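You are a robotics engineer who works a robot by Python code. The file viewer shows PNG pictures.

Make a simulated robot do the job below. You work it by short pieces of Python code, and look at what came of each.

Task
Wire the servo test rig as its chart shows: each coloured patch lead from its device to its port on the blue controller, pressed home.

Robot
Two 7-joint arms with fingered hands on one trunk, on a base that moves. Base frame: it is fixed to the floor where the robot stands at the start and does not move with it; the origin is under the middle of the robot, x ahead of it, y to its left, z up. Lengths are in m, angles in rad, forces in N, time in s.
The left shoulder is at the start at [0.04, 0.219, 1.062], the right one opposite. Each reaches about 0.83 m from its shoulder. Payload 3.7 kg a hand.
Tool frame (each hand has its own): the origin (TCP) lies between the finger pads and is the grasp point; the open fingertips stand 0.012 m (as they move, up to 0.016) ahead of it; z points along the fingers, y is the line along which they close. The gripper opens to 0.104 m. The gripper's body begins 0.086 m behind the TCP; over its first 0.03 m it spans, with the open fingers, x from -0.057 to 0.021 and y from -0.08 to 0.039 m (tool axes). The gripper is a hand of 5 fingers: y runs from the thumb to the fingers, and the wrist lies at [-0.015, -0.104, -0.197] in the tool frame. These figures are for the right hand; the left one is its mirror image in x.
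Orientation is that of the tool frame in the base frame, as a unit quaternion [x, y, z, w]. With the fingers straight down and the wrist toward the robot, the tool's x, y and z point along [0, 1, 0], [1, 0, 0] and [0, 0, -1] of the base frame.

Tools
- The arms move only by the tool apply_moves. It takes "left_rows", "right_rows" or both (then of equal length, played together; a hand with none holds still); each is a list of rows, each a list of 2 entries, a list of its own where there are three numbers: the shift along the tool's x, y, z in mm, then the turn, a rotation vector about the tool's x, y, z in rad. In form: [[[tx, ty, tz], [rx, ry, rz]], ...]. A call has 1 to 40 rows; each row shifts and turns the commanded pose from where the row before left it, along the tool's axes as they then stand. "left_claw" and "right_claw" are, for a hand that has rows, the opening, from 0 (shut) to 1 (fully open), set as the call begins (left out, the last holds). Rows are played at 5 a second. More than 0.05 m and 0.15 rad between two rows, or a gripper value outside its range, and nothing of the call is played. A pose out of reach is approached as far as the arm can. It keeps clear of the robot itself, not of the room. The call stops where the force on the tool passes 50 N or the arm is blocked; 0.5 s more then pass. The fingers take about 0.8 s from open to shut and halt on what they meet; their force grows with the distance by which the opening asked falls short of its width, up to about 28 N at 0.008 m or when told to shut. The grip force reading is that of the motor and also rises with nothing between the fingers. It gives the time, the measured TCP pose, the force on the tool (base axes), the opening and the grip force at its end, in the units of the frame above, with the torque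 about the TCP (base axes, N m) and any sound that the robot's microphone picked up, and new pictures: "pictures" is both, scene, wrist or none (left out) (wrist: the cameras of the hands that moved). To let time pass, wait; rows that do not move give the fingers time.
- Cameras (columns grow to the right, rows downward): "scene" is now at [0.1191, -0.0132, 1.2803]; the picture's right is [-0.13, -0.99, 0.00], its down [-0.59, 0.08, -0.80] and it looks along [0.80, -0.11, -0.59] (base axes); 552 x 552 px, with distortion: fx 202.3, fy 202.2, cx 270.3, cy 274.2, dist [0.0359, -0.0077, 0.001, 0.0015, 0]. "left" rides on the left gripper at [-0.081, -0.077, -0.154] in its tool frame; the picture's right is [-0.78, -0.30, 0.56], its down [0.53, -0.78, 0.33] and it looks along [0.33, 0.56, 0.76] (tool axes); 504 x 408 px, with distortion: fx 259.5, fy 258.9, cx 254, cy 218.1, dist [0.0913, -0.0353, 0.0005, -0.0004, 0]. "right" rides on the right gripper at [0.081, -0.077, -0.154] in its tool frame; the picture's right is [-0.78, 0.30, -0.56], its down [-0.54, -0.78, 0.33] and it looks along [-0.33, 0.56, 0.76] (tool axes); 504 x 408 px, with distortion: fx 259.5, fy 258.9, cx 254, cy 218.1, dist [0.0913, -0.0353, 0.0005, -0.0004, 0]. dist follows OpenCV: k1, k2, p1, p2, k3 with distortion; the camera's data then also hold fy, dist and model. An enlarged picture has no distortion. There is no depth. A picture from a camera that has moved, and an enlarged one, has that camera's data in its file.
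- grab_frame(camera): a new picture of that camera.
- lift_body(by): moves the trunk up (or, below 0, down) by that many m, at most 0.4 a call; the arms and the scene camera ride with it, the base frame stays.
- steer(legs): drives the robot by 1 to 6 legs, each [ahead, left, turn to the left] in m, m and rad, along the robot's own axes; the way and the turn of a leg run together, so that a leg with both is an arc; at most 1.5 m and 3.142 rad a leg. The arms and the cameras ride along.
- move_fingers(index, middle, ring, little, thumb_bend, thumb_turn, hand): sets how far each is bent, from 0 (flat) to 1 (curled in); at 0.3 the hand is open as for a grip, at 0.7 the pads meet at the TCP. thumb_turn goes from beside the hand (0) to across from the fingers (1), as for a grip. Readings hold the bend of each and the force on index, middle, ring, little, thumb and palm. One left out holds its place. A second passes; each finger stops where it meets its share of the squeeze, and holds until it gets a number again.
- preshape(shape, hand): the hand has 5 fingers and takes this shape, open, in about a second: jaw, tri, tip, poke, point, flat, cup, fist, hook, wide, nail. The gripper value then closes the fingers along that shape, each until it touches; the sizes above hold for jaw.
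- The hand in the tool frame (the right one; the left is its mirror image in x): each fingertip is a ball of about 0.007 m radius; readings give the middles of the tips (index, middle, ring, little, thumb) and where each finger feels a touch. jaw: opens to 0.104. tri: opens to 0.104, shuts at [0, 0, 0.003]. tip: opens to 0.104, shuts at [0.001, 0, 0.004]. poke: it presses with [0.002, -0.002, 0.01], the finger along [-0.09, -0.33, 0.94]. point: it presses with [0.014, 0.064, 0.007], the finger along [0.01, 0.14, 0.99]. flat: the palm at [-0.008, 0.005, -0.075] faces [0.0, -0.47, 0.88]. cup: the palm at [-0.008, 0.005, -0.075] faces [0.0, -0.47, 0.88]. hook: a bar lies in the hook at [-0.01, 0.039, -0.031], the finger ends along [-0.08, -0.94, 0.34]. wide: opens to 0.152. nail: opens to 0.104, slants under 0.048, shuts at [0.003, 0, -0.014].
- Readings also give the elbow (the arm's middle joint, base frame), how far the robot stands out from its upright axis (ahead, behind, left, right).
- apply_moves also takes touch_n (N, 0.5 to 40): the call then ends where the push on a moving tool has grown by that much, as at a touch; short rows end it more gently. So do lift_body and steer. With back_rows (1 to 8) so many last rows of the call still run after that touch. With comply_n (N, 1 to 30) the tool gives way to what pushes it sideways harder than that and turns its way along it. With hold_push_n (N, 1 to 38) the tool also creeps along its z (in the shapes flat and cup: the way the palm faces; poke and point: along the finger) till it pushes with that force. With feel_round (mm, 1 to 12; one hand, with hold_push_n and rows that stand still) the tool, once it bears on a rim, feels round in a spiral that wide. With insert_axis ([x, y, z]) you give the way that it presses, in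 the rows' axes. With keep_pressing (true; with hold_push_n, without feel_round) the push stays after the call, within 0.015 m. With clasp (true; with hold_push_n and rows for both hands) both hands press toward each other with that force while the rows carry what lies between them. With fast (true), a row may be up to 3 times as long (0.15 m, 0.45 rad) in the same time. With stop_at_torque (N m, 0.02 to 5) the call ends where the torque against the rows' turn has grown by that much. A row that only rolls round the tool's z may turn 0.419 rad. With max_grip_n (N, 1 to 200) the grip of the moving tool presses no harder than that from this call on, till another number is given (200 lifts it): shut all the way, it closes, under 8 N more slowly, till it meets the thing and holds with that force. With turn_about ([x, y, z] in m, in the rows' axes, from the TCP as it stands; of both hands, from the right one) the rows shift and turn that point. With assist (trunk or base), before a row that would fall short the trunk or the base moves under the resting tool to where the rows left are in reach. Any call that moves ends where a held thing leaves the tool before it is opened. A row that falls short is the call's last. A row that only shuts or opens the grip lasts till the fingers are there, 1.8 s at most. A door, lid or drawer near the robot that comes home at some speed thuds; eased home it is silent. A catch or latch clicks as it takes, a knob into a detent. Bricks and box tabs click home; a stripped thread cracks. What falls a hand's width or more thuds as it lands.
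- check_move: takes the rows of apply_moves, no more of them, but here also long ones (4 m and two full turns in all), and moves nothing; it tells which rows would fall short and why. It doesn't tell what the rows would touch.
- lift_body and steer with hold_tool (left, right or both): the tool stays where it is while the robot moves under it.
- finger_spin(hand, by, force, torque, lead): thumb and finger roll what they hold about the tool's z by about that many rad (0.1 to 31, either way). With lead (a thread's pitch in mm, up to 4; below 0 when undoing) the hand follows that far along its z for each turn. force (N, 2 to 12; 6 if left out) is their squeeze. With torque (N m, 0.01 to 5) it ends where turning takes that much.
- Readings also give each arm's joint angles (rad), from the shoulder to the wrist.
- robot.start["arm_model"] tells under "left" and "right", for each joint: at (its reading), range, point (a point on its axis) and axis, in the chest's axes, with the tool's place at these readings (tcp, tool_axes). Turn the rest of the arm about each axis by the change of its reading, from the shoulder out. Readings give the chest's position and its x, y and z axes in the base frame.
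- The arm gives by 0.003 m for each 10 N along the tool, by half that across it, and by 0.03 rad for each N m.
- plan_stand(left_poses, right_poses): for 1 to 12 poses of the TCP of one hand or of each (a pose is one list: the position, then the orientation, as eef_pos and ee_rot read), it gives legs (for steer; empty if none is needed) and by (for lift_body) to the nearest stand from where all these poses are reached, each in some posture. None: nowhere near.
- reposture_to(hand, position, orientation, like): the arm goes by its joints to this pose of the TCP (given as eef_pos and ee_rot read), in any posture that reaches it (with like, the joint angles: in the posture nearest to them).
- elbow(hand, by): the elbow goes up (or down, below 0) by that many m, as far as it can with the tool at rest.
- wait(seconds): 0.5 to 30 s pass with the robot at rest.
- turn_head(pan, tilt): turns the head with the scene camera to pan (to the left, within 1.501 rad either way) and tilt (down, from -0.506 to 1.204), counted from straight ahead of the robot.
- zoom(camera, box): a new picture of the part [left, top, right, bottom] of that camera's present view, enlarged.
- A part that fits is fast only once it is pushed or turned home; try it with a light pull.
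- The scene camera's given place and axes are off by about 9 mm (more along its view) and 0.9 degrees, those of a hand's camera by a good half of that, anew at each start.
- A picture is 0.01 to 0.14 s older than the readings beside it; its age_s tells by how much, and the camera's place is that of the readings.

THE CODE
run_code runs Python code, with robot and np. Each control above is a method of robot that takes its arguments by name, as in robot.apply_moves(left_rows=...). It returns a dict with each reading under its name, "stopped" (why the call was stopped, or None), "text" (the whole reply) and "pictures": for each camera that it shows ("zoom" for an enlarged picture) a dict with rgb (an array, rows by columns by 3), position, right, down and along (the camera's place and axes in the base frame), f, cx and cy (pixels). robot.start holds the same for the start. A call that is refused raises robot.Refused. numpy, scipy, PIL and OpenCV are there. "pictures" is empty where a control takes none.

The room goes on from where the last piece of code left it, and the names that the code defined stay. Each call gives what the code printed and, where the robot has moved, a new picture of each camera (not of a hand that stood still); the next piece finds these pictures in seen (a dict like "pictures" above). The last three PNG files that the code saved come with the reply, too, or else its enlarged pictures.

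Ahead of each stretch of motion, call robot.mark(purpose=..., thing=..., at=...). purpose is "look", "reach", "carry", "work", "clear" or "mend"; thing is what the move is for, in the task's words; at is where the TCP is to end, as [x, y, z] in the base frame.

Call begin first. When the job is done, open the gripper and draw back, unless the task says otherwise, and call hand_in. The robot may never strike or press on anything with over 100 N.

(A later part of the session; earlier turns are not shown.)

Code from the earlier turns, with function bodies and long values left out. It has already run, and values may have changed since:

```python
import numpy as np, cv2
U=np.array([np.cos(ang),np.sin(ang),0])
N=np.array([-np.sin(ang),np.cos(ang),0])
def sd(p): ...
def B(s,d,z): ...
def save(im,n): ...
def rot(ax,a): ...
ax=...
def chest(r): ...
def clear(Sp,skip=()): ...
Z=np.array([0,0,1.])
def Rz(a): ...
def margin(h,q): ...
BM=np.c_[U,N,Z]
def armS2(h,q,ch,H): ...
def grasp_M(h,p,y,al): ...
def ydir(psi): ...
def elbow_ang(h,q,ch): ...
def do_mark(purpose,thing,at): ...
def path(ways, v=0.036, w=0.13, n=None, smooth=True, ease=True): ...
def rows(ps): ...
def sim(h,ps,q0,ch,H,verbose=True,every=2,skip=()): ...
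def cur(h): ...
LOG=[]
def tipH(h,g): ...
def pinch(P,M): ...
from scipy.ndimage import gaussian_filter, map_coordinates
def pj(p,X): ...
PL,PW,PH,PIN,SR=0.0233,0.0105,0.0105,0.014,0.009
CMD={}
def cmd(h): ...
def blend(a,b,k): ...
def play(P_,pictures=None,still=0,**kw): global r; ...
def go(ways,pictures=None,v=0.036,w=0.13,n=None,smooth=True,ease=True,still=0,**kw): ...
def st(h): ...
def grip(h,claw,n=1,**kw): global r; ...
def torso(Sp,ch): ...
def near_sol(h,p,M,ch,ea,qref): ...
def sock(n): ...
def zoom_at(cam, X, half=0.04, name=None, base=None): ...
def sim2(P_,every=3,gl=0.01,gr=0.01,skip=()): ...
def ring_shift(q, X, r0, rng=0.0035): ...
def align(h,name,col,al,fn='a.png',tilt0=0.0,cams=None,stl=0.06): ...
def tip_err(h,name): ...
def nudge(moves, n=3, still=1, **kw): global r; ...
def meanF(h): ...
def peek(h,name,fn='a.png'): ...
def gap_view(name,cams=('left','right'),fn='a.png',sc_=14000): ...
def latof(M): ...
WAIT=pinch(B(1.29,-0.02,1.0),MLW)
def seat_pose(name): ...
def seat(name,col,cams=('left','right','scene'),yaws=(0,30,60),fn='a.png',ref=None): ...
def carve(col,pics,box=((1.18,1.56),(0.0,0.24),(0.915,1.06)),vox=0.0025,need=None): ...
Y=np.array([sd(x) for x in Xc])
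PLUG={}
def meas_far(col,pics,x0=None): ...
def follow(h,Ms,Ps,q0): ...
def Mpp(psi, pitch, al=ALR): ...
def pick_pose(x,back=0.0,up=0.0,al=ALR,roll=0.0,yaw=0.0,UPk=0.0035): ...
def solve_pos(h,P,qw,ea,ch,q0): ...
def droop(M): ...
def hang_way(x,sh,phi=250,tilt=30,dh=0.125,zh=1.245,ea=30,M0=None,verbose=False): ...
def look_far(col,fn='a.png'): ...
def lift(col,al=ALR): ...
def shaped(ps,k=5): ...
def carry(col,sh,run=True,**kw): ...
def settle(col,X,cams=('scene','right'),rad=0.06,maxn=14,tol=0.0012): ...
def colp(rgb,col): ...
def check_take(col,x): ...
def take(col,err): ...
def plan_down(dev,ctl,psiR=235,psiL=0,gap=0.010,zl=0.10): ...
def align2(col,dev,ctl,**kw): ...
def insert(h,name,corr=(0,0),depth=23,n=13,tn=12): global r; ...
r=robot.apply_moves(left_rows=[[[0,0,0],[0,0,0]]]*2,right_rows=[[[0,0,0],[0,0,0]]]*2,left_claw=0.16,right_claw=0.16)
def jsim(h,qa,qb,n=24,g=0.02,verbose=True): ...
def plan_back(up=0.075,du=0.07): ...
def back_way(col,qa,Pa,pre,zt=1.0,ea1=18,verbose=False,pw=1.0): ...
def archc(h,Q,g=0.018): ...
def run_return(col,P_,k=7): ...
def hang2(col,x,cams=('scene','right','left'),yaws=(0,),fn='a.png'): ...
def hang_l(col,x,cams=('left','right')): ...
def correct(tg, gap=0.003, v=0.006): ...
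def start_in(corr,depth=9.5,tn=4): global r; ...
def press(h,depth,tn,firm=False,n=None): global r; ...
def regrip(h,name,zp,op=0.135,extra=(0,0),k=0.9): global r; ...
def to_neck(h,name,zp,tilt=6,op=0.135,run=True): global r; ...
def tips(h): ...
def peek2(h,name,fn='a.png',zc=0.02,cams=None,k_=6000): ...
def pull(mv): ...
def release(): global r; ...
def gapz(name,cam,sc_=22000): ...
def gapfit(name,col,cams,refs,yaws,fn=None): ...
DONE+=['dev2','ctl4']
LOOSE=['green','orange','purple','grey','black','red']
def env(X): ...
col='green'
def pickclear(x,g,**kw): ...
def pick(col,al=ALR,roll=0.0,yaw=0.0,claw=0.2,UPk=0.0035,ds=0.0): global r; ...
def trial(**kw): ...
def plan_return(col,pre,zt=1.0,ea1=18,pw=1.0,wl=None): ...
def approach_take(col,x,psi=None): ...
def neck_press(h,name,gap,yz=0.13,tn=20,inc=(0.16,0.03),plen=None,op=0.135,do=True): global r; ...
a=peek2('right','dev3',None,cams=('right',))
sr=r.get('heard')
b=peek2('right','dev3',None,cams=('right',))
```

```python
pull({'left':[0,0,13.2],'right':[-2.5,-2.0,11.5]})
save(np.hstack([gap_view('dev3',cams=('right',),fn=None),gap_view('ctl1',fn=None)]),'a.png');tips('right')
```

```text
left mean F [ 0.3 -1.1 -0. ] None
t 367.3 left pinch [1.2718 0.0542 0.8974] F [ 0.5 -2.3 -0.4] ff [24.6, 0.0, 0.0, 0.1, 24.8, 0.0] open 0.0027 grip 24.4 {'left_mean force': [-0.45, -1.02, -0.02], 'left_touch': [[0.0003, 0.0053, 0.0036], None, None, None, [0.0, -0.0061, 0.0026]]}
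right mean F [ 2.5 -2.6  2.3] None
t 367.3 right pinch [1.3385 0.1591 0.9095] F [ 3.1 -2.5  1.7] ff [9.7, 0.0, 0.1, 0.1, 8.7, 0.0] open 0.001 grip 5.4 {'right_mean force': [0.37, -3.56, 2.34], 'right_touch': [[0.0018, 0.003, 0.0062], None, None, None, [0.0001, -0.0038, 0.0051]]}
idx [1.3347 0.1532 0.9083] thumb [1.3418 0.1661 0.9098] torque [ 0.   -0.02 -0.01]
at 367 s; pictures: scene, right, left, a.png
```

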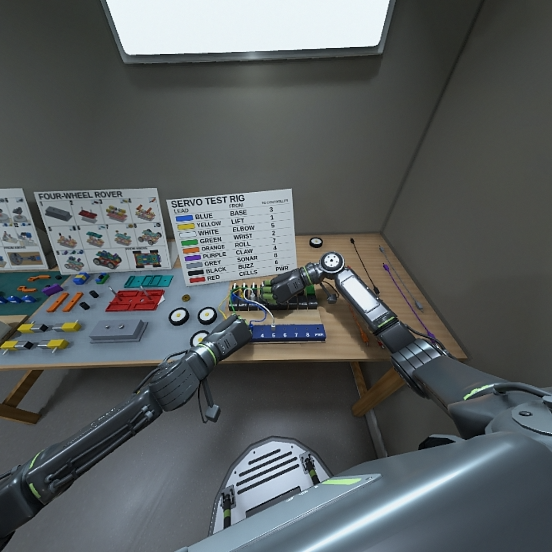

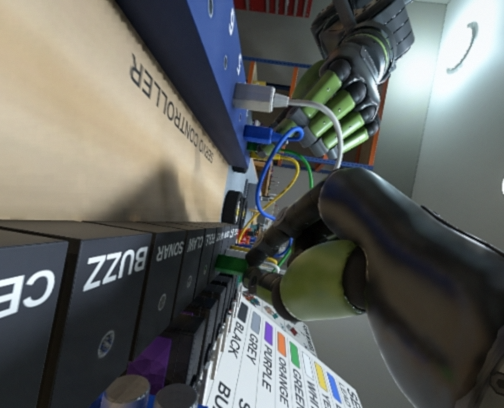

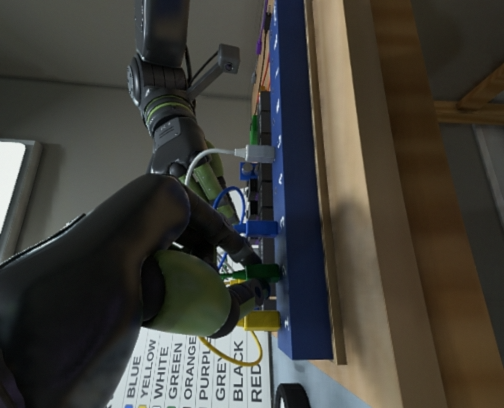

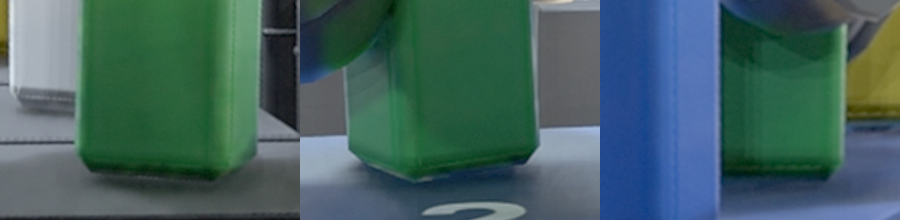

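```python
nudge({'left':[0,0,2.8],'right':[0,-1,4.5]},n=1,still=3)
for h in('left','right'): print(h,np.round(meanF(h),1),r.get('heard'));st(h)
save(np.hstack([gap_view('dev3',cams=('right',),fn=None),gap_view('ctl1',fn=None)]),'a.png')
```

```text
left [ 0.7 -1.6 -1.2] None
t 368.3 left pinch [1.2717 0.0538 0.8982] F [ 0.7 -1.7 -2.9] ff [24.3, 0.0, 0.0, 0.0, 24.9, 0.0] open 0.0029 grip 24.0 {'left_mean force': [-0.46, -1.68, -1.22], 'left_touch': [[-0.0009, 0.0046, 0.0033], None, None, None, [-0.0004, -0.0058, 0.0027]]}
right [ 1.8 -1.5 -1.6] None
t 368.3 right pinch [1.339  0.1585 0.9103] F [ 1.1 -1.3 -2.5] ff [4.9, 0.0, 0.1, 0.0, 4.3, 0.1] open 0.0002 grip 5.1 {'right_mean force': [0.46, -2.33, -1.65], 'right_touch': [[0.0014, 0.0018, 0.0063], None, None, None, [-0.0002, -0.0038, 0.0065]]}
at 368 s; pictures: scene, a.png
```

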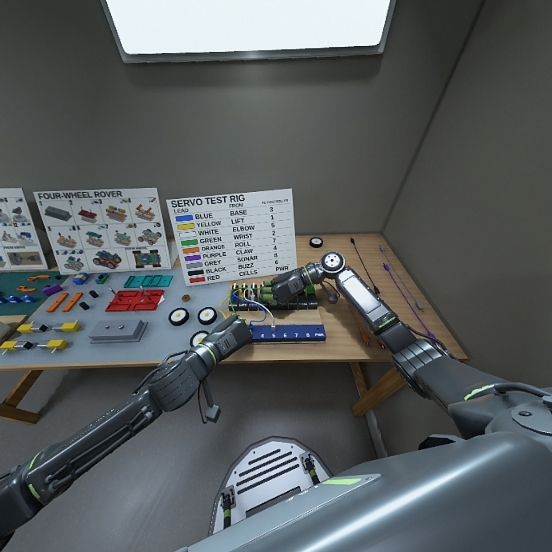

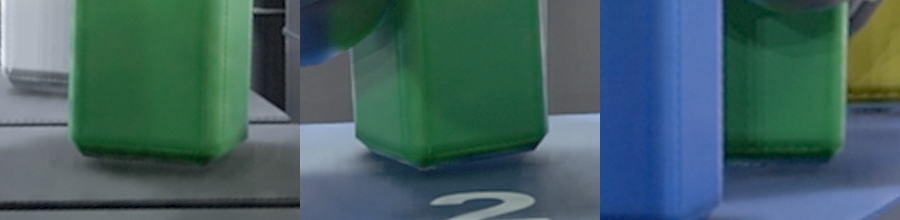

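```python
def seq(moves,**kw):
    # moves: {hand:[bench mm shifts]}
    global r
    a={}
    for h,dvs in moves.items():
        M=cur(h)[1];a[h+'_rows']=[[[float(x) for x in M.T@BM@np.array(dv,float)],[0,0,0]] for dv in dvs];CMD.pop(h,None)
    r=robot.apply_moves(**a,**kw);LOG.append(r)
    if r['stopped']: print('STOPPED',r['stopped'][:100])
seq({'left':[[0,0,-3.7]]*3+[[0,0,0],[0,0,5]],'right':[[0,0,-2.7]]*3+[[0,0,0],[0,0,4]]})
release()
DONE+=['dev3','ctl1']
L=[('ctl0','left'),('ctl1','left'),('ctl2','left'),('dev0','left'),('dev1','left'),('dev2','left'),('dev3','right'),('dev2','right'),('dev0','right')]
ims=[gapz(*l) for l in L];save(np.vstack([np.hstack(ims[i:i+3]) for i in(0,3,6)]),'a.png')
q=zoom_at('scene',B(1.28,0.11,0.9),0.11);save(cv2.resize(q['rgb'],(600,600)),'b.png')
```

```text
t 372.4 left pinch [1.2706 0.0529 0.8948] F [-1.4 -0.1  0.8] ff [1.2, 0.1, 0.1, 0.0, 0.1, 0.0] open 0.0156 grip 0.0 {'left_mean force': [-0.29, -0.28, 0.94], 'left_touch': [[-0.0022, 0.0317, -0.0148], None, None, None, None]}
t 372.4 right pinch [1.3381 0.1593 0.9091] F [-0.3  0.3  0.9] ff [0.0, 0.0, 0.0, 0.0, 0.0, 0.1] open 0.0188 grip 0.1 {'right_mean force': [0.09, -0.14, 0.26]}
at 372 s; pictures: scene, right, left, a.png, b.png
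```

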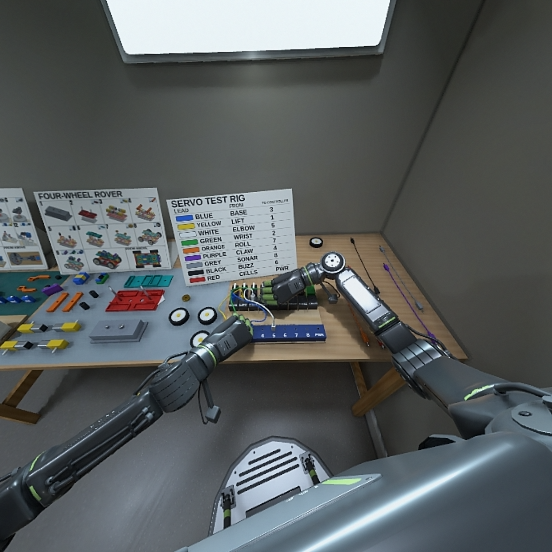

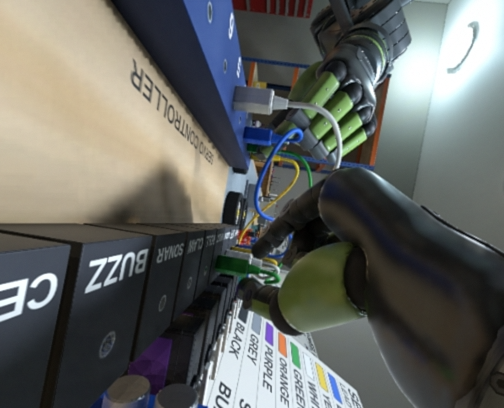

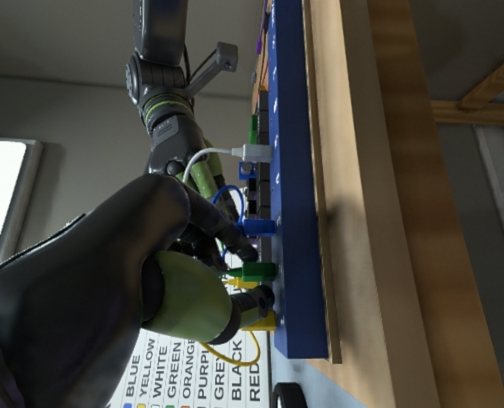

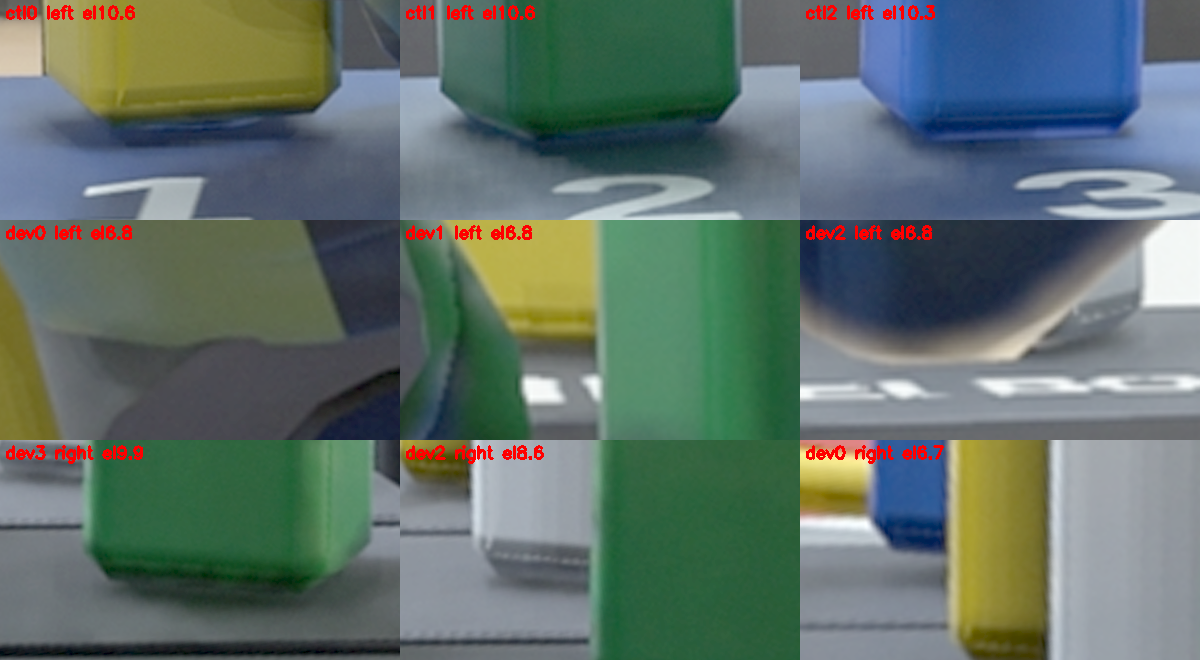

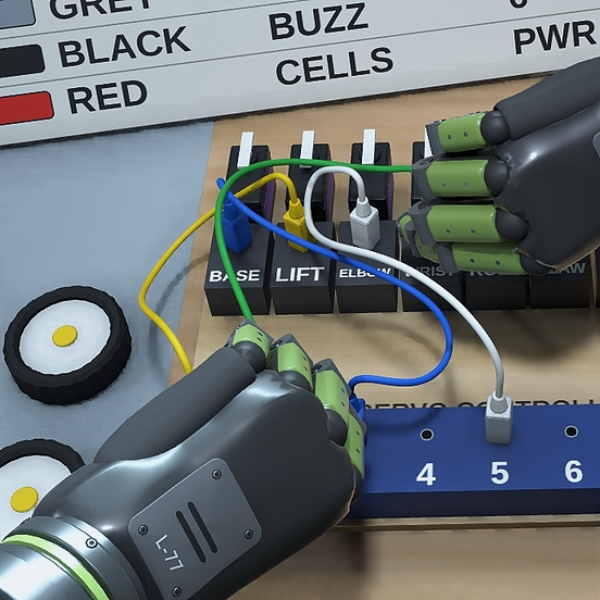

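```python
prev='green';LOOSE.remove('green');col='orange';x=PLUG[col]
for al in(-52,-56,-60):
    for up in(0.0035,0.0):print(al,up,pickclear(x,0.021,al=al,UPk=up))
CMD.clear()
pl,Ml=cur('left');print(Ml[2,1],BM.T@latof(Ml))
def neck_pose(h,name,psi,zp,yz=0.13,al=-50,back=0.0):
    M=grasp_M(h,-Z,ydir(psi),al);ax=np.cross(M[:,1],Z);M=rot(ax/np.linalg.norm(ax),yz)@M
    return pinch(sock(name)*[1,1,0]+Z*zp+back*latof(M),M)
for psi in(0,10,20):
    p,M=neck_pose('left','ctl0',psi,0.908);H=tipH('left',0.014);D_=DONE[:];DONE.remove('ctl0');print(psi,clear(np.c_[H[:,:3]@M.T+p,H[:,3]]));DONE[:]=D_
```

```text
-52 0.0035 {'table': (0.003, 0), 'nut': (0.0012, 54)}
-52 0.0 {'table': (0.003, 0), 'nut': (0.0012, 54)}
-56 0.0035 {'table': (0.003, 0), 'nut': (0.0048, 52)}
-56 0.0 {'table': (0.003, 0), 'nut': (0.0048, 52)}
-60 0.0035 {'table': (0.003, 0), 'nut': (0.0082, 52)}
-60 0.0 {'table': (0.003, 0), 'nut': (0.0082, 52)}
0.2663946144049073 [ 0.1137 -0.9935  0.    ]
0 {'table': (0.0492, 0), 'ctl': (0.0189, 0), 'plugs': (0.005, 13)}
10 {'table': (0.0492, 0), 'ctl': (0.0189, 0), 'plugs': (0.0025, 14)}
20 {'table': (0.0492, 0), 'ctl': (0.0189, 0), 'plugs': (0.0004, 14)}
at 372 s; pictures: none, as the robot has not moved
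```

```python
ALO=-58;pre=pick_pose(x,0.03,0.015,al=ALO)
ll=latof(Ml);n0=neck_pose('left','ctl0',0,0.9115);n1=neck_pose('left','ctl0',0,0.9115,back=0.024)
wl=[cmd('left'),(pl+0.016*ll+0.003*Z,Ml),blend((pl+0.030*ll+0.010*Z,Ml),(n1[0]-0.006*N,n1[1]),0.35),n1,n0]
def plan_return(col,pre,zt=1.0,ea1=18,pw=1.0,wl=None,vl=0.018):
    pr,Mr=cur('right');pl,Ml=cur('left');l=latof(Mr);ch=chest(r)
    wr=[cmd('right'),(pr+0.013*l+0.008*Z,Mr),(pr+0.018*l+0.015*U+0.032*Z,Mr),(pr+0.02*l+0.06*U+(0.972-pr[2])*Z,Mr)]
    qa=sim('right',path({'right':wr},v=0.022,w=0.1)['right'],r['right_joint angles'],ch,tipH('right',0.018),verbose=False)[-1]
    bw,qp=back_way(col,qa,wr[-1][0]+Mr@[0,0,0.003],pre,zt,ea1,pw=pw)
    a=path({'right':wr[:3]},v=0.012,ease=False)['right'];b=path({'right':wr[2:]+bw},v=0.03,w=0.147,ease=False)['right'];ps=a+b[1:]
    ll=latof(Ml);wl=wl or [cmd('left'),(pl+0.02*ll+0.004*Z,Ml),(pl+0.05*ll+0.03*Z,Ml),WAIT];pl_=path({'left':wl},v=vl,w=0.08)['left'];pl_=pl_+[pl_[-1]]*(len(ps)-len(pl_))
    P_={'left':pl_,'right':ps};Q=sim2(P_,gl=0.014,gr=0.018);print('want',np.round(qp,2));return P_,Q
P_,Q=plan_return(col,pre,pw=1.0,wl=wl,vl=0.008)
for i in range(0,16,1): print(np.round(sd(P_['left'][i][0]+P_['left'][i][1]@[0,0,0.003]),4),end=' ')
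c=robot.check_move(left_rows=rows(P_['left']),right_rows=rows(P_['right']))['text'].split('\n')[0];print(c)
if c.startswith('every'):
    run_return(col,P_,k=6)
    look_far(col);st('left');tips('left')
    q=zoom_at('scene',B(1.28,0.11,0.9),0.11);save(np.hstack([cv2.resize(q['rgb'],(500,500)),cv2.resize(peek2('left','ctl0',None,cams=('left',)),(441,500))]),'b.png')
```

```text
left 35 rows; end q [ 1.03  0.81 -1.58  2.04  0.53 -0.31 -0.43] elbow 85 min|q6| 0.31 {'table': (0.0341, 0, 0), 'ctl': (0.0038, 0, 0), 'plugs': (-0.0023, 12, 1)}
right 35 rows; end q [ 0.52  0.26 -0.09  1.48 -0.49 -1.65  1.89] elbow 16 min|q6| 1.28 {'table': (0.0414, 12, 35), 'ctl': (0.0498, 47, 0), 'dev': (0.0194, 0, 0), 'servo': (0.0052, 0, 0), 'plugs': (0.004, 0, 0), 'nut': (0.0294, 12, 35), 'red': (0.0451, 12, 35)}
want [ 0.52  0.28 -0.11  1.47 -0.47 -1.65  1.91]
[1.2706 0.0529 0.8948] [1.271  0.0504 0.8951] [1.2718 0.045  0.896 ] [1.2724 0.0378 0.8975] [1.271  0.0313 0.9004] [1.2671 0.0262 0.9039] [1.2614 0.0231 0.9071] [1.2544 0.0235 0.9089] [1.2473 0.0244 0.9102] [1.2404 0.0263 0.9112] [1.2377 0.0303 0.9115] [1.2382 0.0376 0.9115] [1.239  0.045  0.9115] [1.2398 0.0504 0.9115] [1.2402 0.053  0.9115] [1.2402 0.053  0.9115] every row is in reach
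left off by [ 0.0011  0.0006 -0.0023] 0.003
right off by [ 0.0007 -0.0017 -0.0009] 0.002
[ 0.1  0.6 -0.4] [-0.2  0.5  0.3] None
left off by [0.0006 0.002  0.0002] 0.004
right off by [-0.0007 -0.0001 -0.002 ] 0.004
t 380.1 right pinch [1.6059 0.3055 0.8965] F [-0.7  0.5  0.9] ff [0.0, 0.0, 0.0, 0.1, 0.1, 0.0] open 0.0221 grip 0.1 {}
[ 0.515  0.22  -0.049  1.473 -0.538 -1.618  1.862] elbow 13 [ 1.5891 -0.0807  0.9606]
orange was [ 1.6059  0.3249 92.2208] now [ 1.6081  0.3269 94.6253] 39
t 380.1 left pinch [1.2408 0.0549 0.9117] F [ 1.   0.2 -0.4] ff [0.0, 0.0, 0.0, 0.1, 0.0, 0.1] open 0.0148 grip 0.1 {}
idx [1.2564 0.0554 0.9126] thumb [1.2242 0.0546 0.9098] torque [ 0.01 -0.01  0.01]
at 380 s; pictures: scene, right, left, a.png, b.png
```

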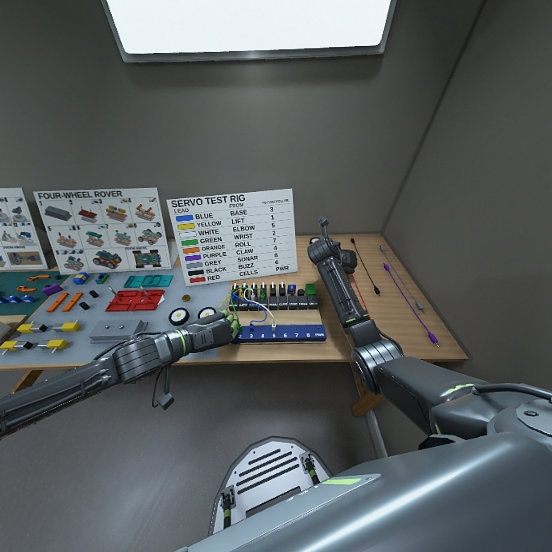

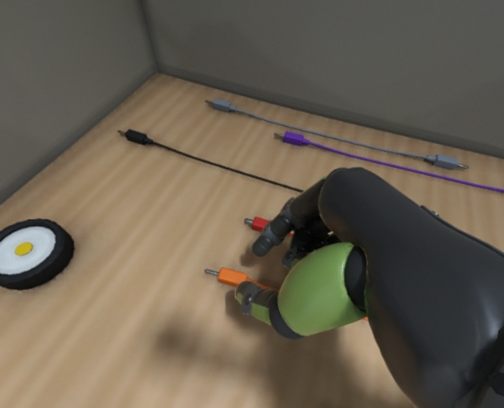

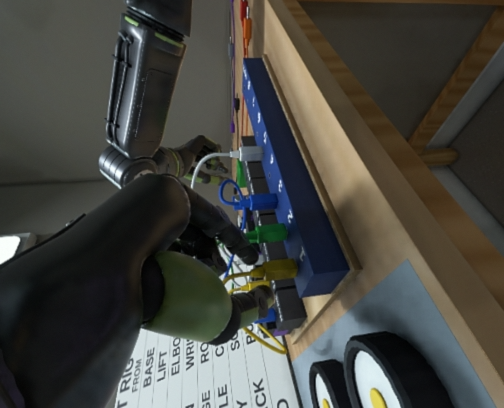

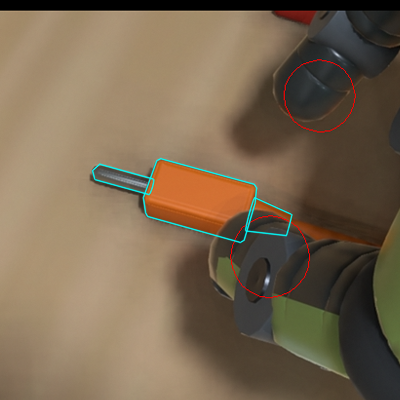

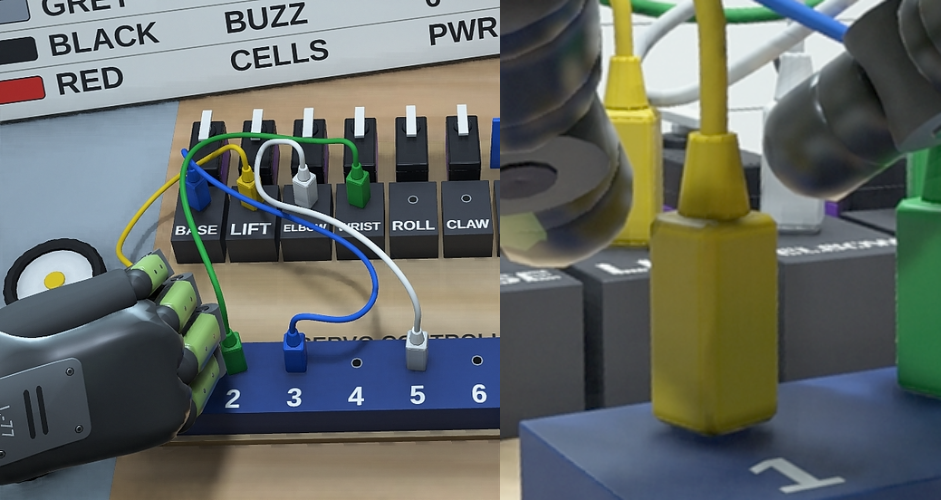

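```python
robot.mark(purpose='work',thing='yellow lead',at=[round(float(v),4) for v in cur('left')[0]-0.004*Z])
seq({'left':[[0,-0.8,0],[0,0,0]]+[[0,0,-2.3]]*6},left_claw=0.0,max_grip_n=22,touch_n=10)
print(r.get('heard'));st('left');tips('left')
a=gapz('ctl0','left');b=gapz('ctl1','left');save(np.hstack([a,b]),'a.png')
# cables near BASE
q=zoom_at('scene',B(1.235,0.14,0.92),0.06);save(cv2.resize(q['rgb'],(500,500)),'b.png')
```

```text
STOPPED stopped in row 7 (left hand): the force on the tool changed by as much as was asked; the commanded p
None
t 382.6 left pinch [1.2444 0.0557 0.9107] F [4.6 5.7 1.6] ff [19.9, 0.1, 0.1, 0.0, 0.0, 0.0] open 0.0001 grip 21.7 {'left_touch': [[-0.0025, -0.0012, -0.0005], None, None, None, None]}
idx [1.2449 0.055  0.9092] thumb [1.2459 0.0568 0.9166] torque [ 0.04 -0.05 -0.03]
at 383 s; pictures: scene, left, a.png, b.png
```

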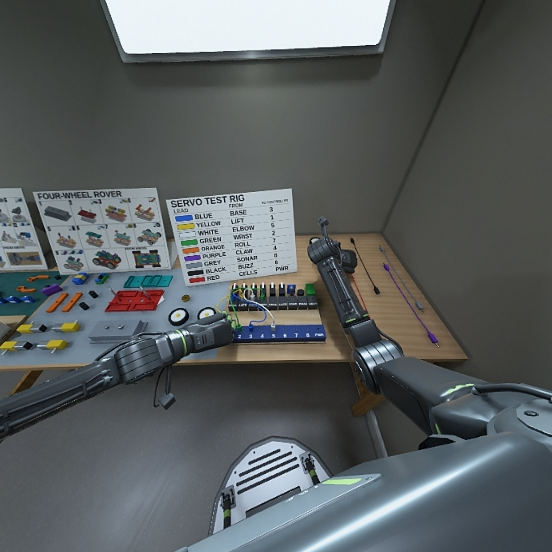

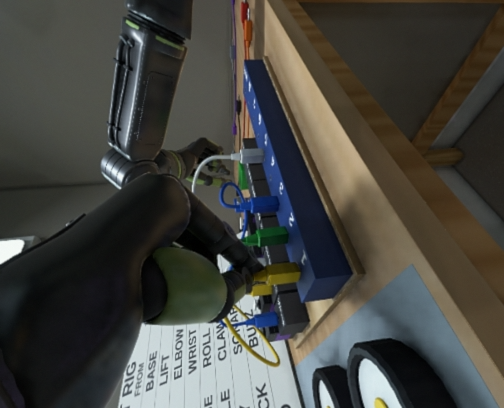

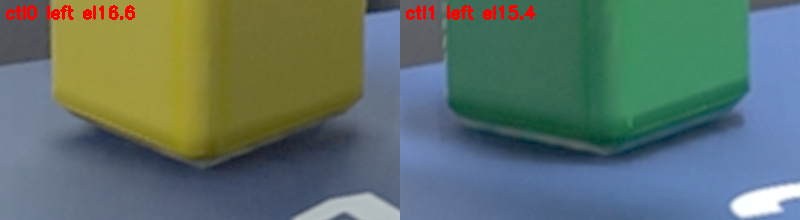

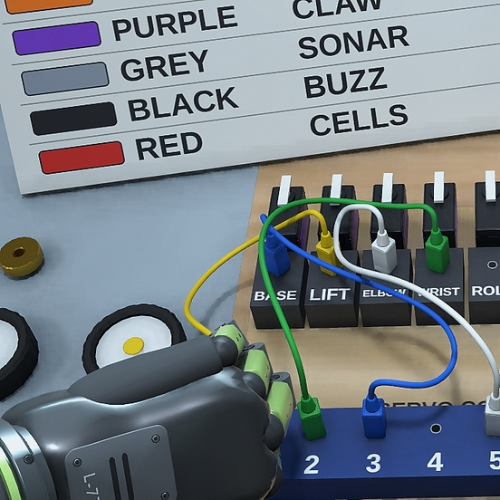

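```python
robot.mark(purpose='clear',thing='yellow lead',at=[round(float(v),4) for v in B(1.225,0.04,0.96)])
grip('left',0.15,n=2);st('left');CMD.pop('left',None)
pl,Ml=cur('left');ll=latof(Ml)
m=neck_pose('left','dev0',-20,0.975,yz=0.1);m=(m[0]+B(1.215,0.05,0.975)-(m[0]+m[1]@[0,0,0.003]),m[1])
P_=path({'left':[(pl,Ml),(pl+0.018*ll-0.003*U+0.004*Z,Ml),(pl+0.03*ll-0.012*U+0.03*Z,Ml),m]},v=0.014,w=0.08);Q=sim2(P_,gl=0.016)
for psi in(-35,-20):
    g=neck_pose('left','dev0',psi,0.897,yz=0.1);qq=sim('left',path({'left':[m,g]})['left'],Q['left'][-1],chest(r),tipH('left',0.016),verbose=False)
    H=tipH('left',0.016);D_=DONE[:];DONE.remove('dev0');print(psi,np.round(qq[-1],2),min(abs(q[5]) for q in qq),clear(np.c_[H[:,:3]@g[1].T+g[0],H[:,3]]));DONE[:]=D_
```

```text
t 384.8 left pinch [1.2442 0.056  0.9106] F [-1.9  0.4 -0.4] ff [0.1, 0.1, 0.0, 0.1, 0.1, 0.1] open 0.0163 grip 0.1 {'left_mean force': [1.81, 0.55, 0.2]}
left 10 rows; end q [ 1.98  0.61 -2.55  1.95  0.86  0.41 -0.41] elbow 132 min|q6| 0.04 {'ctl': (0.0211, 0, 0), 'plugs': (-0.0006, 13, 0), 'margin': (0.02, 0, 9)}
-35 [ 1.63  0.19 -2.55  1.08  0.58  0.95 -0.09] 0.41297520402956456 {'table': (0.0384, 0), 'dev': (0.0081, 0), 'servo': (0.0029, 0), 'parts': (0.0387, 47), 'plugs': (0.007, 12)}
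-20 [ 1.69  0.27 -2.51  1.36  0.85  0.61 -0.27] 0.41297520402956456 {'table': (0.0384, 0), 'dev': (0.0081, 0), 'servo': (0.0066, 0), 'plugs': (0.0038, 12)}
at 385 s; pictures: scene, left
```

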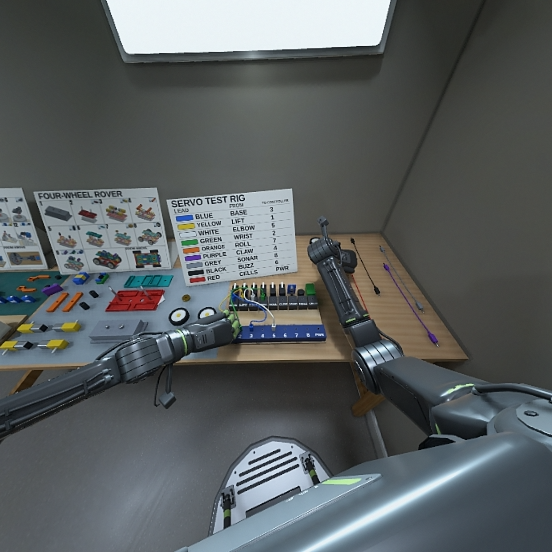

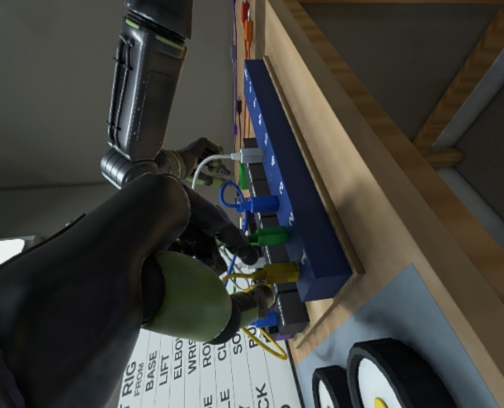

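```python
ch=chest(r);q0=np.array(r['left_joint angles']);print(q0,elbow_ang('left',q0,ch),sd(np.array(r['left_elbow'])))
def show(h,pose,eas,qref,g=0.016):
    for ea in eas:
        try: q=near_sol(h,*pose,ch,ea,qref)
        except Exception as e: print(ea,'none');continue
        Sp,p_,M_,pts=armS2(h,q,ch,tipH(h,g));c=clear(Sp);print(ea,np.round(q,2),'elb z %.3f'%pts[3][2],'margin %.2f'%margin(h,q),'torso %.3f'%torso(Sp[np.r_[:56,59:72]],ch).min(),{k:v for k,v in c.items() if k not in('dev','ctl','plugs','servo')})
print('here');show('left',cur('left'),(40,50,60,70),q0)
for psi in(-35,-15):
    print(psi);show('left',neck_pose('left','dev0',psi,0.897,yz=0.1),(40,50,60,70),np.array([0,0,0,0,1,-0.6,-1]))
```

```text
[ 1.014  0.801 -1.573  2.035  0.513 -0.293 -0.433] 84.4568891618871 [ 0.8916 -0.2624  1.0973]
here
40 [ 0.31  0.5  -0.67  2.02  0.99 -0.81 -1.4 ] elb z 0.955 margin 0.49 torso 0.098 {}
50 [ 0.42  0.61 -0.83  2.02  0.99 -0.68 -1.27] elb z 0.981 margin 0.49 torso 0.115 {}
60 [ 0.56  0.69 -1.02  2.02  0.95 -0.56 -1.12] elb z 1.011 margin 0.49 torso 0.127 {}
70 [ 0.73  0.76 -1.23  2.02  0.85 -0.44 -0.92] elb z 1.044 margin 0.49 torso 0.136 {}
-35
40 [ 0.83  0.23 -0.72  1.06  1.71 -1.33 -2.38] elb z 1.021 margin 0.62 torso 0.062 {'table': (0.0384, 0), 'parts': (0.0388, 47)}
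50 [ 0.89  0.29 -0.88  1.06  1.87 -1.24 -2.41] elb z 1.037 margin 0.60 torso 0.072 {'table': (0.0384, 0), 'parts': (0.0388, 47)}
60 [ 0.96  0.34 -1.06  1.06  2.03 -1.15 -2.44] elb z 1.055 margin 0.56 torso 0.081 {'table': (0.0384, 0), 'parts': (0.0388, 47)}
70 [ 1.05  0.37 -1.24  1.06  2.2  -1.08 -2.49] elb z 1.075 margin 0.51 torso 0.089 {'table': (0.0384, 0), 'parts': (0.0388, 47)}
-15
40 [ 0.66  0.32 -0.71  1.42  1.47 -0.98 -1.98] elb z 0.989 margin 0.72 torso 0.069 {'table': (0.0384, 0)}
50 [ 0.74  0.4  -0.88  1.42  1.6  -0.86 -1.97] elb z 1.010 margin 0.80 torso 0.083 {'table': (0.0385, 0)}
60 [ 0.84  0.46 -1.06  1.42  1.74 -0.75 -1.99] elb z 1.034 margin 0.86 torso 0.095 {'table': (0.0384, 0)}
70 [ 0.95  0.51 -1.24  1.42  1.91 -0.63 -2.03] elb z 1.060 margin 0.91 torso 0.104 {'table': (0.0384, 0)}
at 385 s; pictures: none, as the robot has not moved
```

```python
r=robot.elbow(hand='left',by=-0.115);LOG.append(r);CMD.pop('left',None)
q0=np.array(r['left_joint angles']);print(r['stopped'],q0,elbow_ang('left',q0,chest(r)));st('left')
pl,Ml=cur('left');ll=latof(Ml)
P_=path({'left':[(pl,Ml),(pl+0.018*ll-0.003*U+0.004*Z,Ml),(pl+0.03*ll-0.012*U+0.03*Z,Ml),m]},v=0.014,w=0.08);Q=sim2(P_,gl=0.016)
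if min(abs(q[5]) for q in Q['left'])>0.35:
    play(P_);st('left');print(r['left_joint angles'])
    q=zoom_at('left',B(1.235,0.14,0.915),0.07);q2=zoom_at('scene',B(1.235,0.14,0.915),0.03)
    save(np.hstack([cv2.resize(np.ascontiguousarray(np.rot90(q['rgb'],-1)),(550,550)),cv2.resize(q2['rgb'],(550,550))]),'b.png')
```

```text
None [ 0.424  0.616 -0.834  2.04   0.955 -0.695 -1.23 ] 50.393558269944485
t 386.5 left pinch [1.2453 0.0559 0.911 ] F [-0.5 -0.2  0.9] ff [0.0, 0.0, 0.0, 0.0, 0.2, 0.0] open 0.0179 grip 0.0 {}
left 10 rows; end q [ 0.68  0.75 -0.81  1.95  1.67 -0.92 -1.75] elbow 59 min|q6| 0.69 {'ctl': (0.0216, 0, 0), 'plugs': (-0.0015, 13, 0)}
left off by [-0.0038 -0.0032 -0.0015] 0.006
t 389.0 left pinch [1.2112 0.0468 0.9735] F [ 0.2 -0.5  0.5] ff [0.0, 0.0, 0.0, 0.0, 0.0, 0.0] open 0.0153 grip 0.1 {}
[0.651, 0.745, -0.778, 1.951, 1.674, -0.935, -1.759]
at 389 s; pictures: scene, left, b.png
```

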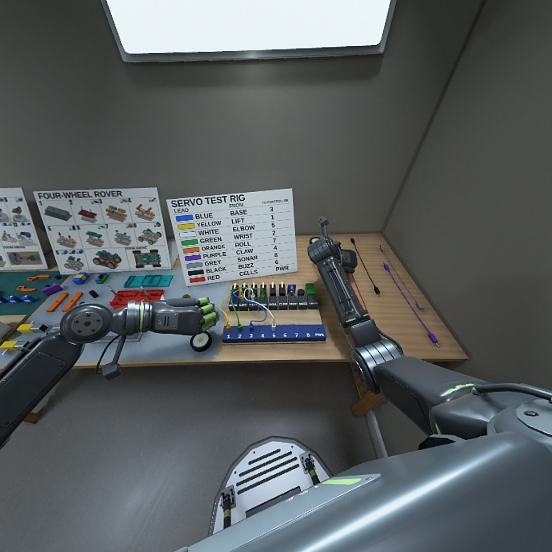

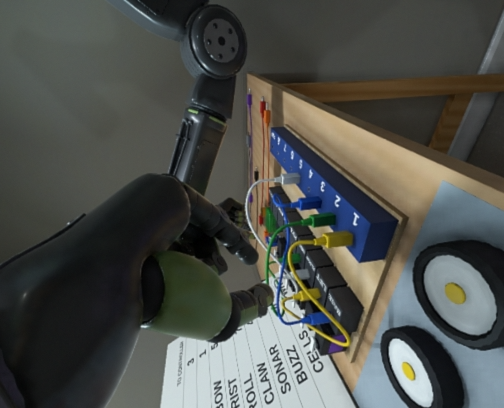

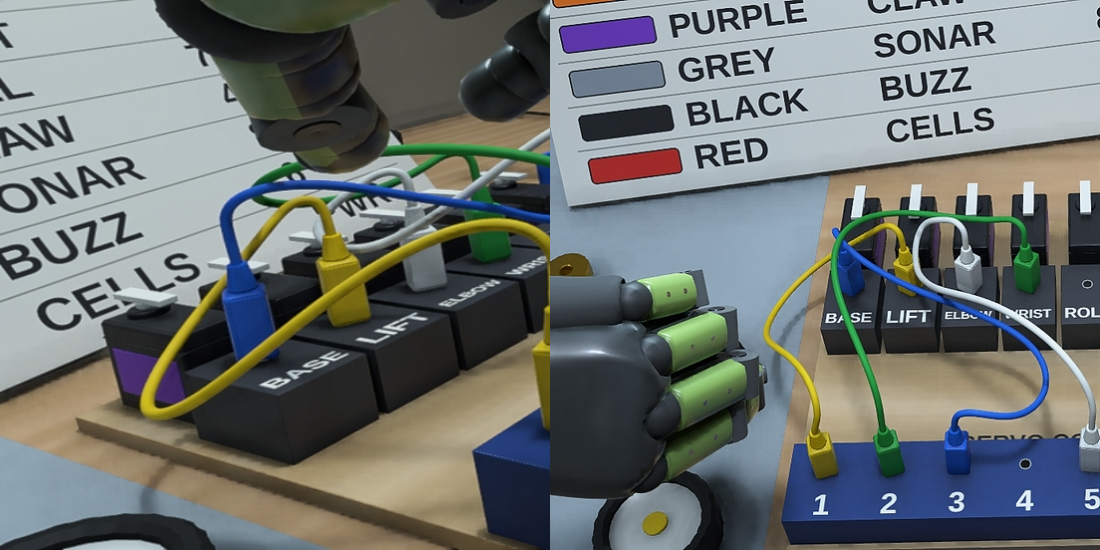

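```python
def cables(cols,lo,hi,cams=('left','scene'),step=0.002):
    g=np.stack(np.meshgrid(*[np.arange(a,b,step) for a,b in zip(lo,hi)],indexing='ij'),-1).reshape(-1,3);X=B(0,0,0)+g@BM.T;cen=B(*((np.array(lo)+hi)/2));o={}
    pics=[zoom_at(c,cen,0.11) for c in cams];uv=[pj(q,X) for q in pics]
    for c_ in cols:
        m_=np.ones(len(X),bool)
        for q,u in zip(pics,uv):
            C=cv2.dilate((colp(q['rgb'],c_)>0.5).astype(np.uint8),np.ones((3,3)));m_&=map_coordinates(C,u.T[::-1],order=0,mode='constant')>0
        o[c_]=g[m_]
    return o
CB=cables(('yellow','green','blue'),(1.17,0.06,0.882),(1.30,0.20,0.97))
import matplotlib;matplotlib.use('Agg');import matplotlib.pyplot as plt
fig,ax=plt.subplots(1,2,figsize=(10,4.5))
for c_,P in CB.items():
    if c_=='blue': P=P[P[:,2]>0.915]
    ax[0].plot(P[:,0],P[:,1],'.',color=c_ if c_!='yellow' else 'orange',ms=3);ax[1].plot(P[:,1],P[:,2],'.',color=c_ if c_!='yellow' else 'orange',ms=3)
g=neck_pose('left','dev0',-35,0.897,yz=0.1);H=tipH('left',0.014);Y=np.array([sd(v) for v in H[:,:3]@g[1].T+g[0]])
for y_,r_ in zip(Y,H[:,3]):
    if y_[1]>0.07: ax[0].add_patch(plt.Circle(y_[:2],r_,fill=False,color='k',lw=0.5));ax[1].add_patch(plt.Circle(y_[1:],r_,fill=False,color='k',lw=0.5))
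for a in ax: a.set_aspect('equal');a.grid()
plt.tight_layout();plt.savefig('a.png',dpi=90)
```

```text
Traceback (most recent call last):
  File "code194", line 11, in <module>
    import matplotlib;matplotlib.use('Agg');import matplotlib.pyplot as plt
    ^^^^^^^^^^^^^^^^^
ModuleNotFoundError: No module named 'matplotlib'
at 389 s; pictures: 1070_zoom.png, 1072_zoom.png
```

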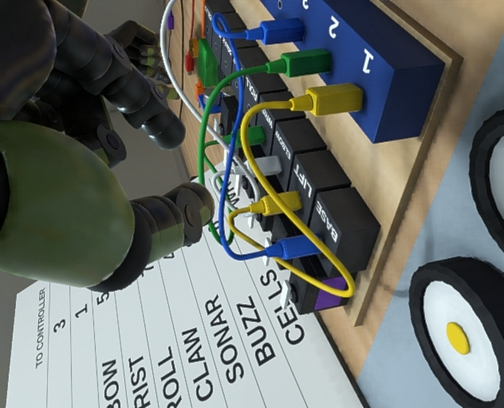

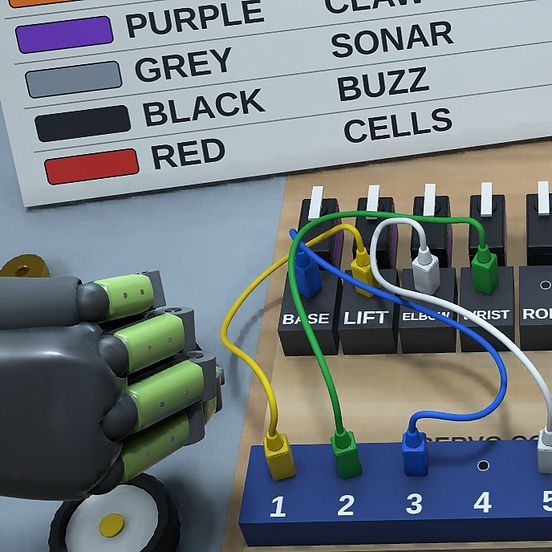

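```python
BGR={'yellow':(220,180,0),'green':(0,160,0),'blue':(0,60,255),'white':(150,150,150),'orange':(255,120,0),'purple':(150,0,200),'red':(255,0,0),'black':(0,0,0),'grey':(90,110,140)}
def plan_view(CB,spheres,s0=1.16,d0=0.03,k=2800,W=460,Hh=500,fn='a.png'):
    A=np.full((Hh,W,3),255,np.uint8);Bv=np.full((Hh,500,3),255,np.uint8)
    f1=lambda y:(int((y[0]-s0)*k),int(Hh-(y[1]-d0)*k));f2=lambda y:(int((y[1]-d0)*k),int(Hh-(y[2]-0.85)*k))
    for n in ['dev%d'%i for i in range(9)]+['ctl%d'%i for i in range(9)]:
        y=sd(sock(n));cv2.circle(A,f1(y),int(0.006*k),(0,0,0),2);cv2.rectangle(Bv,f2(y-[0,0.005,0]),f2(y+[0,0.005,0.0233]),(0,0,0),2)
    for c_,P in CB.items():
        for y in P: cv2.circle(A,f1(y),1,BGR[c_],-1);cv2.circle(Bv,f2(y),1,BGR[c_],-1)
    for y in spheres: cv2.circle(A,f1(y),int(y[3]*k),(120,120,120),1);cv2.circle(Bv,f2(y),int(y[3]*k),(120,120,120),1)
    save(np.hstack([A,Bv]),fn)
def hs(h,pose,g=0.014):
    H=tipH(h,g);return np.c_[np.array([sd(v) for v in H[:,:3]@pose[1].T+pose[0]]),H[:,3]]
g=neck_pose('left','dev0',-35,0.897,yz=0.1)
CB['blue']=CB['blue'][CB['blue'][:,2]>0.912]
plan_view(CB,hs('left',g))
```

```text
at 389 s; pictures: a.png
```

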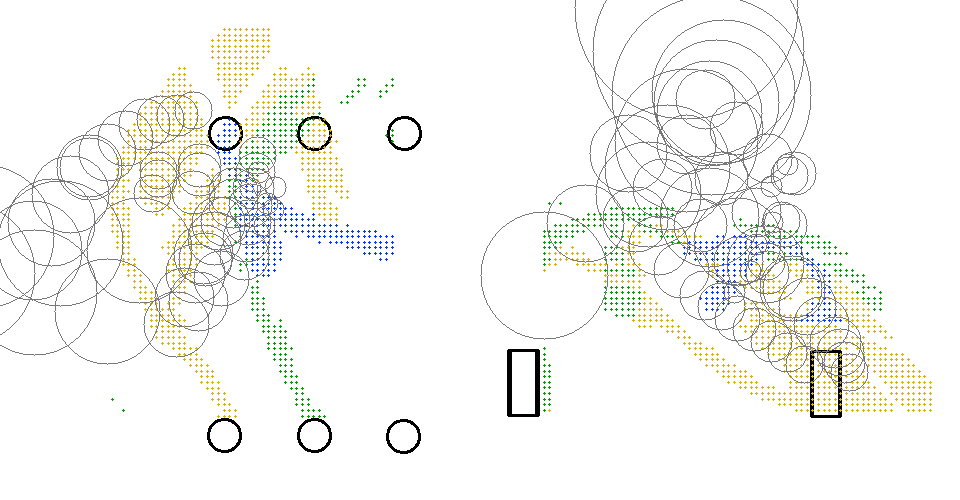

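```python
g=neck_pose('left','dev0',-35,0.898,yz=0.1);lg=latof(g[1])
w=[cmd('left'),(g[0]+0.055*lg+0.045*Z,g[1]),(g[0]+0.022*lg+0.012*Z,g[1])]
P_=path({'left':w},v=0.016,w=0.08);Q=sim2(P_,gl=0.016)
robot.mark(purpose='reach',thing='blue lead',at=[round(float(v),4) for v in g[0]])
play(P_,left_claw=0.17);st('left')
go({'left':[(g[0]+0.008*lg+0.003*Z,g[1]),g]},v=0.006,ease=False,touch_n=4);st('left');tips('left')
peek2('left','dev0',cams=('left','scene'));
```

```text
left 10 rows; end q [ 0.85  0.38 -0.84  1.2   1.86 -1.26 -2.34] elbow 50 min|q6| 0.94 {'err': (-0.0031, 0, 0), 'parts': (0.023, 47, 8), 'dev': (0.0234, 12, 10), 'plugs': (0.0152, 12, 10), 'servo': (0.0273, 0, 10)}
left off by [-0.0051 -0.0002  0.0007] 0.005
t 392.1 left pinch [1.2213 0.1439 0.9107] F [-1.1 -0.2 -1. ] ff [0.0, 0.0, 0.0, 0.1, 0.0, 0.1] open 0.0169 grip 0.0 {}
left off by [-0.0017 -0.0009 -0.0029] 0.005
t 393.6 left pinch [1.2389 0.1601 0.8951] F [-0.5 -0.4 -0.4] ff [0.1, 0.1, 0.1, 0.0, 0.1, 0.0] open 0.0169 grip 0.2 {}
idx [1.2518 0.151  0.896 ] thumb [1.2247 0.1691 0.8935] torque [ 0.01 -0.03 -0.01]
at 394 s; pictures: scene, left, a.png
```

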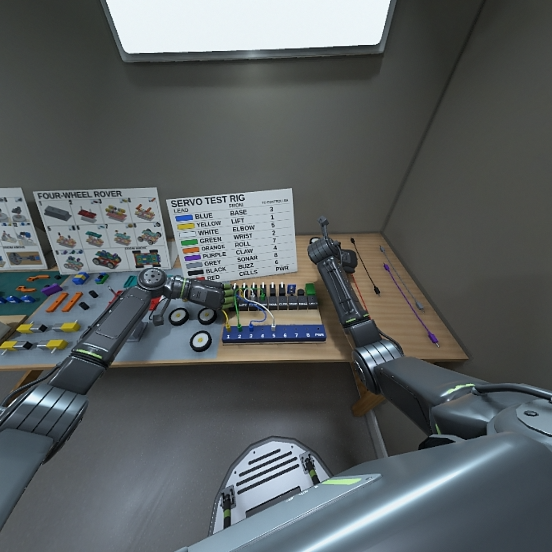

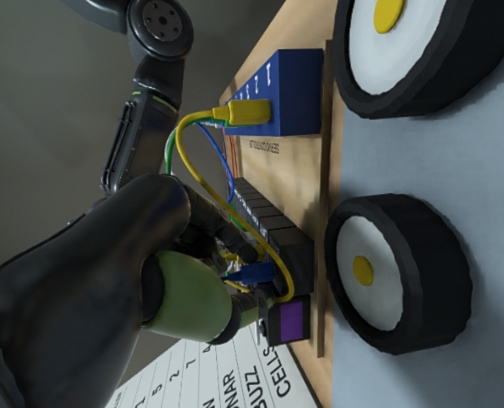

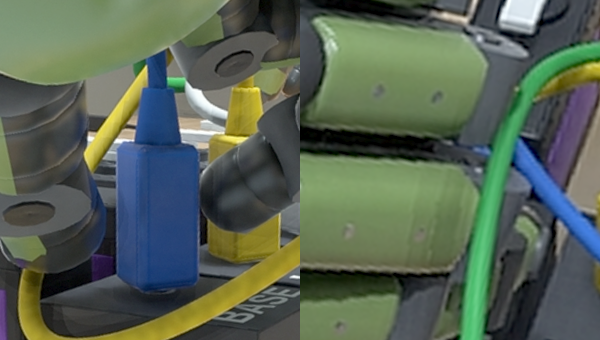

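```python
robot.mark(purpose='work',thing='blue lead',at=[round(float(v),4) for v in cur('left')[0]])
nudge({'left':[1.5,0.3,4.0]},n=1,still=2,left_claw=0.0,max_grip_n=24);st('left');tips('left')
a=gapz('dev0','left')
nudge({'left':[0,0,-14]},n=6,still=0,touch_n=12);print(r.get('heard'));st('left');tips('left')
save(np.hstack([a,gapz('dev0','left'),gapz('dev1','left')]),'a.png')
```

```text
t 394.7 left pinch [1.2395 0.1608 0.8989] F [-0.4 -0.  -0.6] ff [21.7, 0.0, 0.1, 0.0, 22.0, 0.1] open 0.0048 grip 23.6 {'left_mean force': [-0.03, 0.29, -0.14], 'left_touch': [[-0.001, 0.0062, 0.0034], None, None, None, [-0.0012, -0.0049, 0.0027]]}
idx [1.2477 0.1554 0.899 ] thumb [1.2319 0.1659 0.8973] torque [0.01 0.01 0.  ]
STOPPED stopped in row 6 (left hand): the force on the tool changed by as much as was asked; the commanded p
None
t 396.5 left pinch [1.241  0.1593 0.8976] F [-2.1 -0.3  2.5] ff [22.5, 0.1, 0.0, 0.0, 24.3, 0.1] open 0.0037 grip 24.6 {'left_touch': [[0.0, 0.0075, 0.0038], None, None, None, [0.0012, -0.0037, 0.0031]]}
idx [1.2492 0.1539 0.8977] thumb [1.2338 0.1661 0.897 ] torque [ 0.02 -0.01 -0.02]
at 396 s; pictures: scene, left, a.png
```

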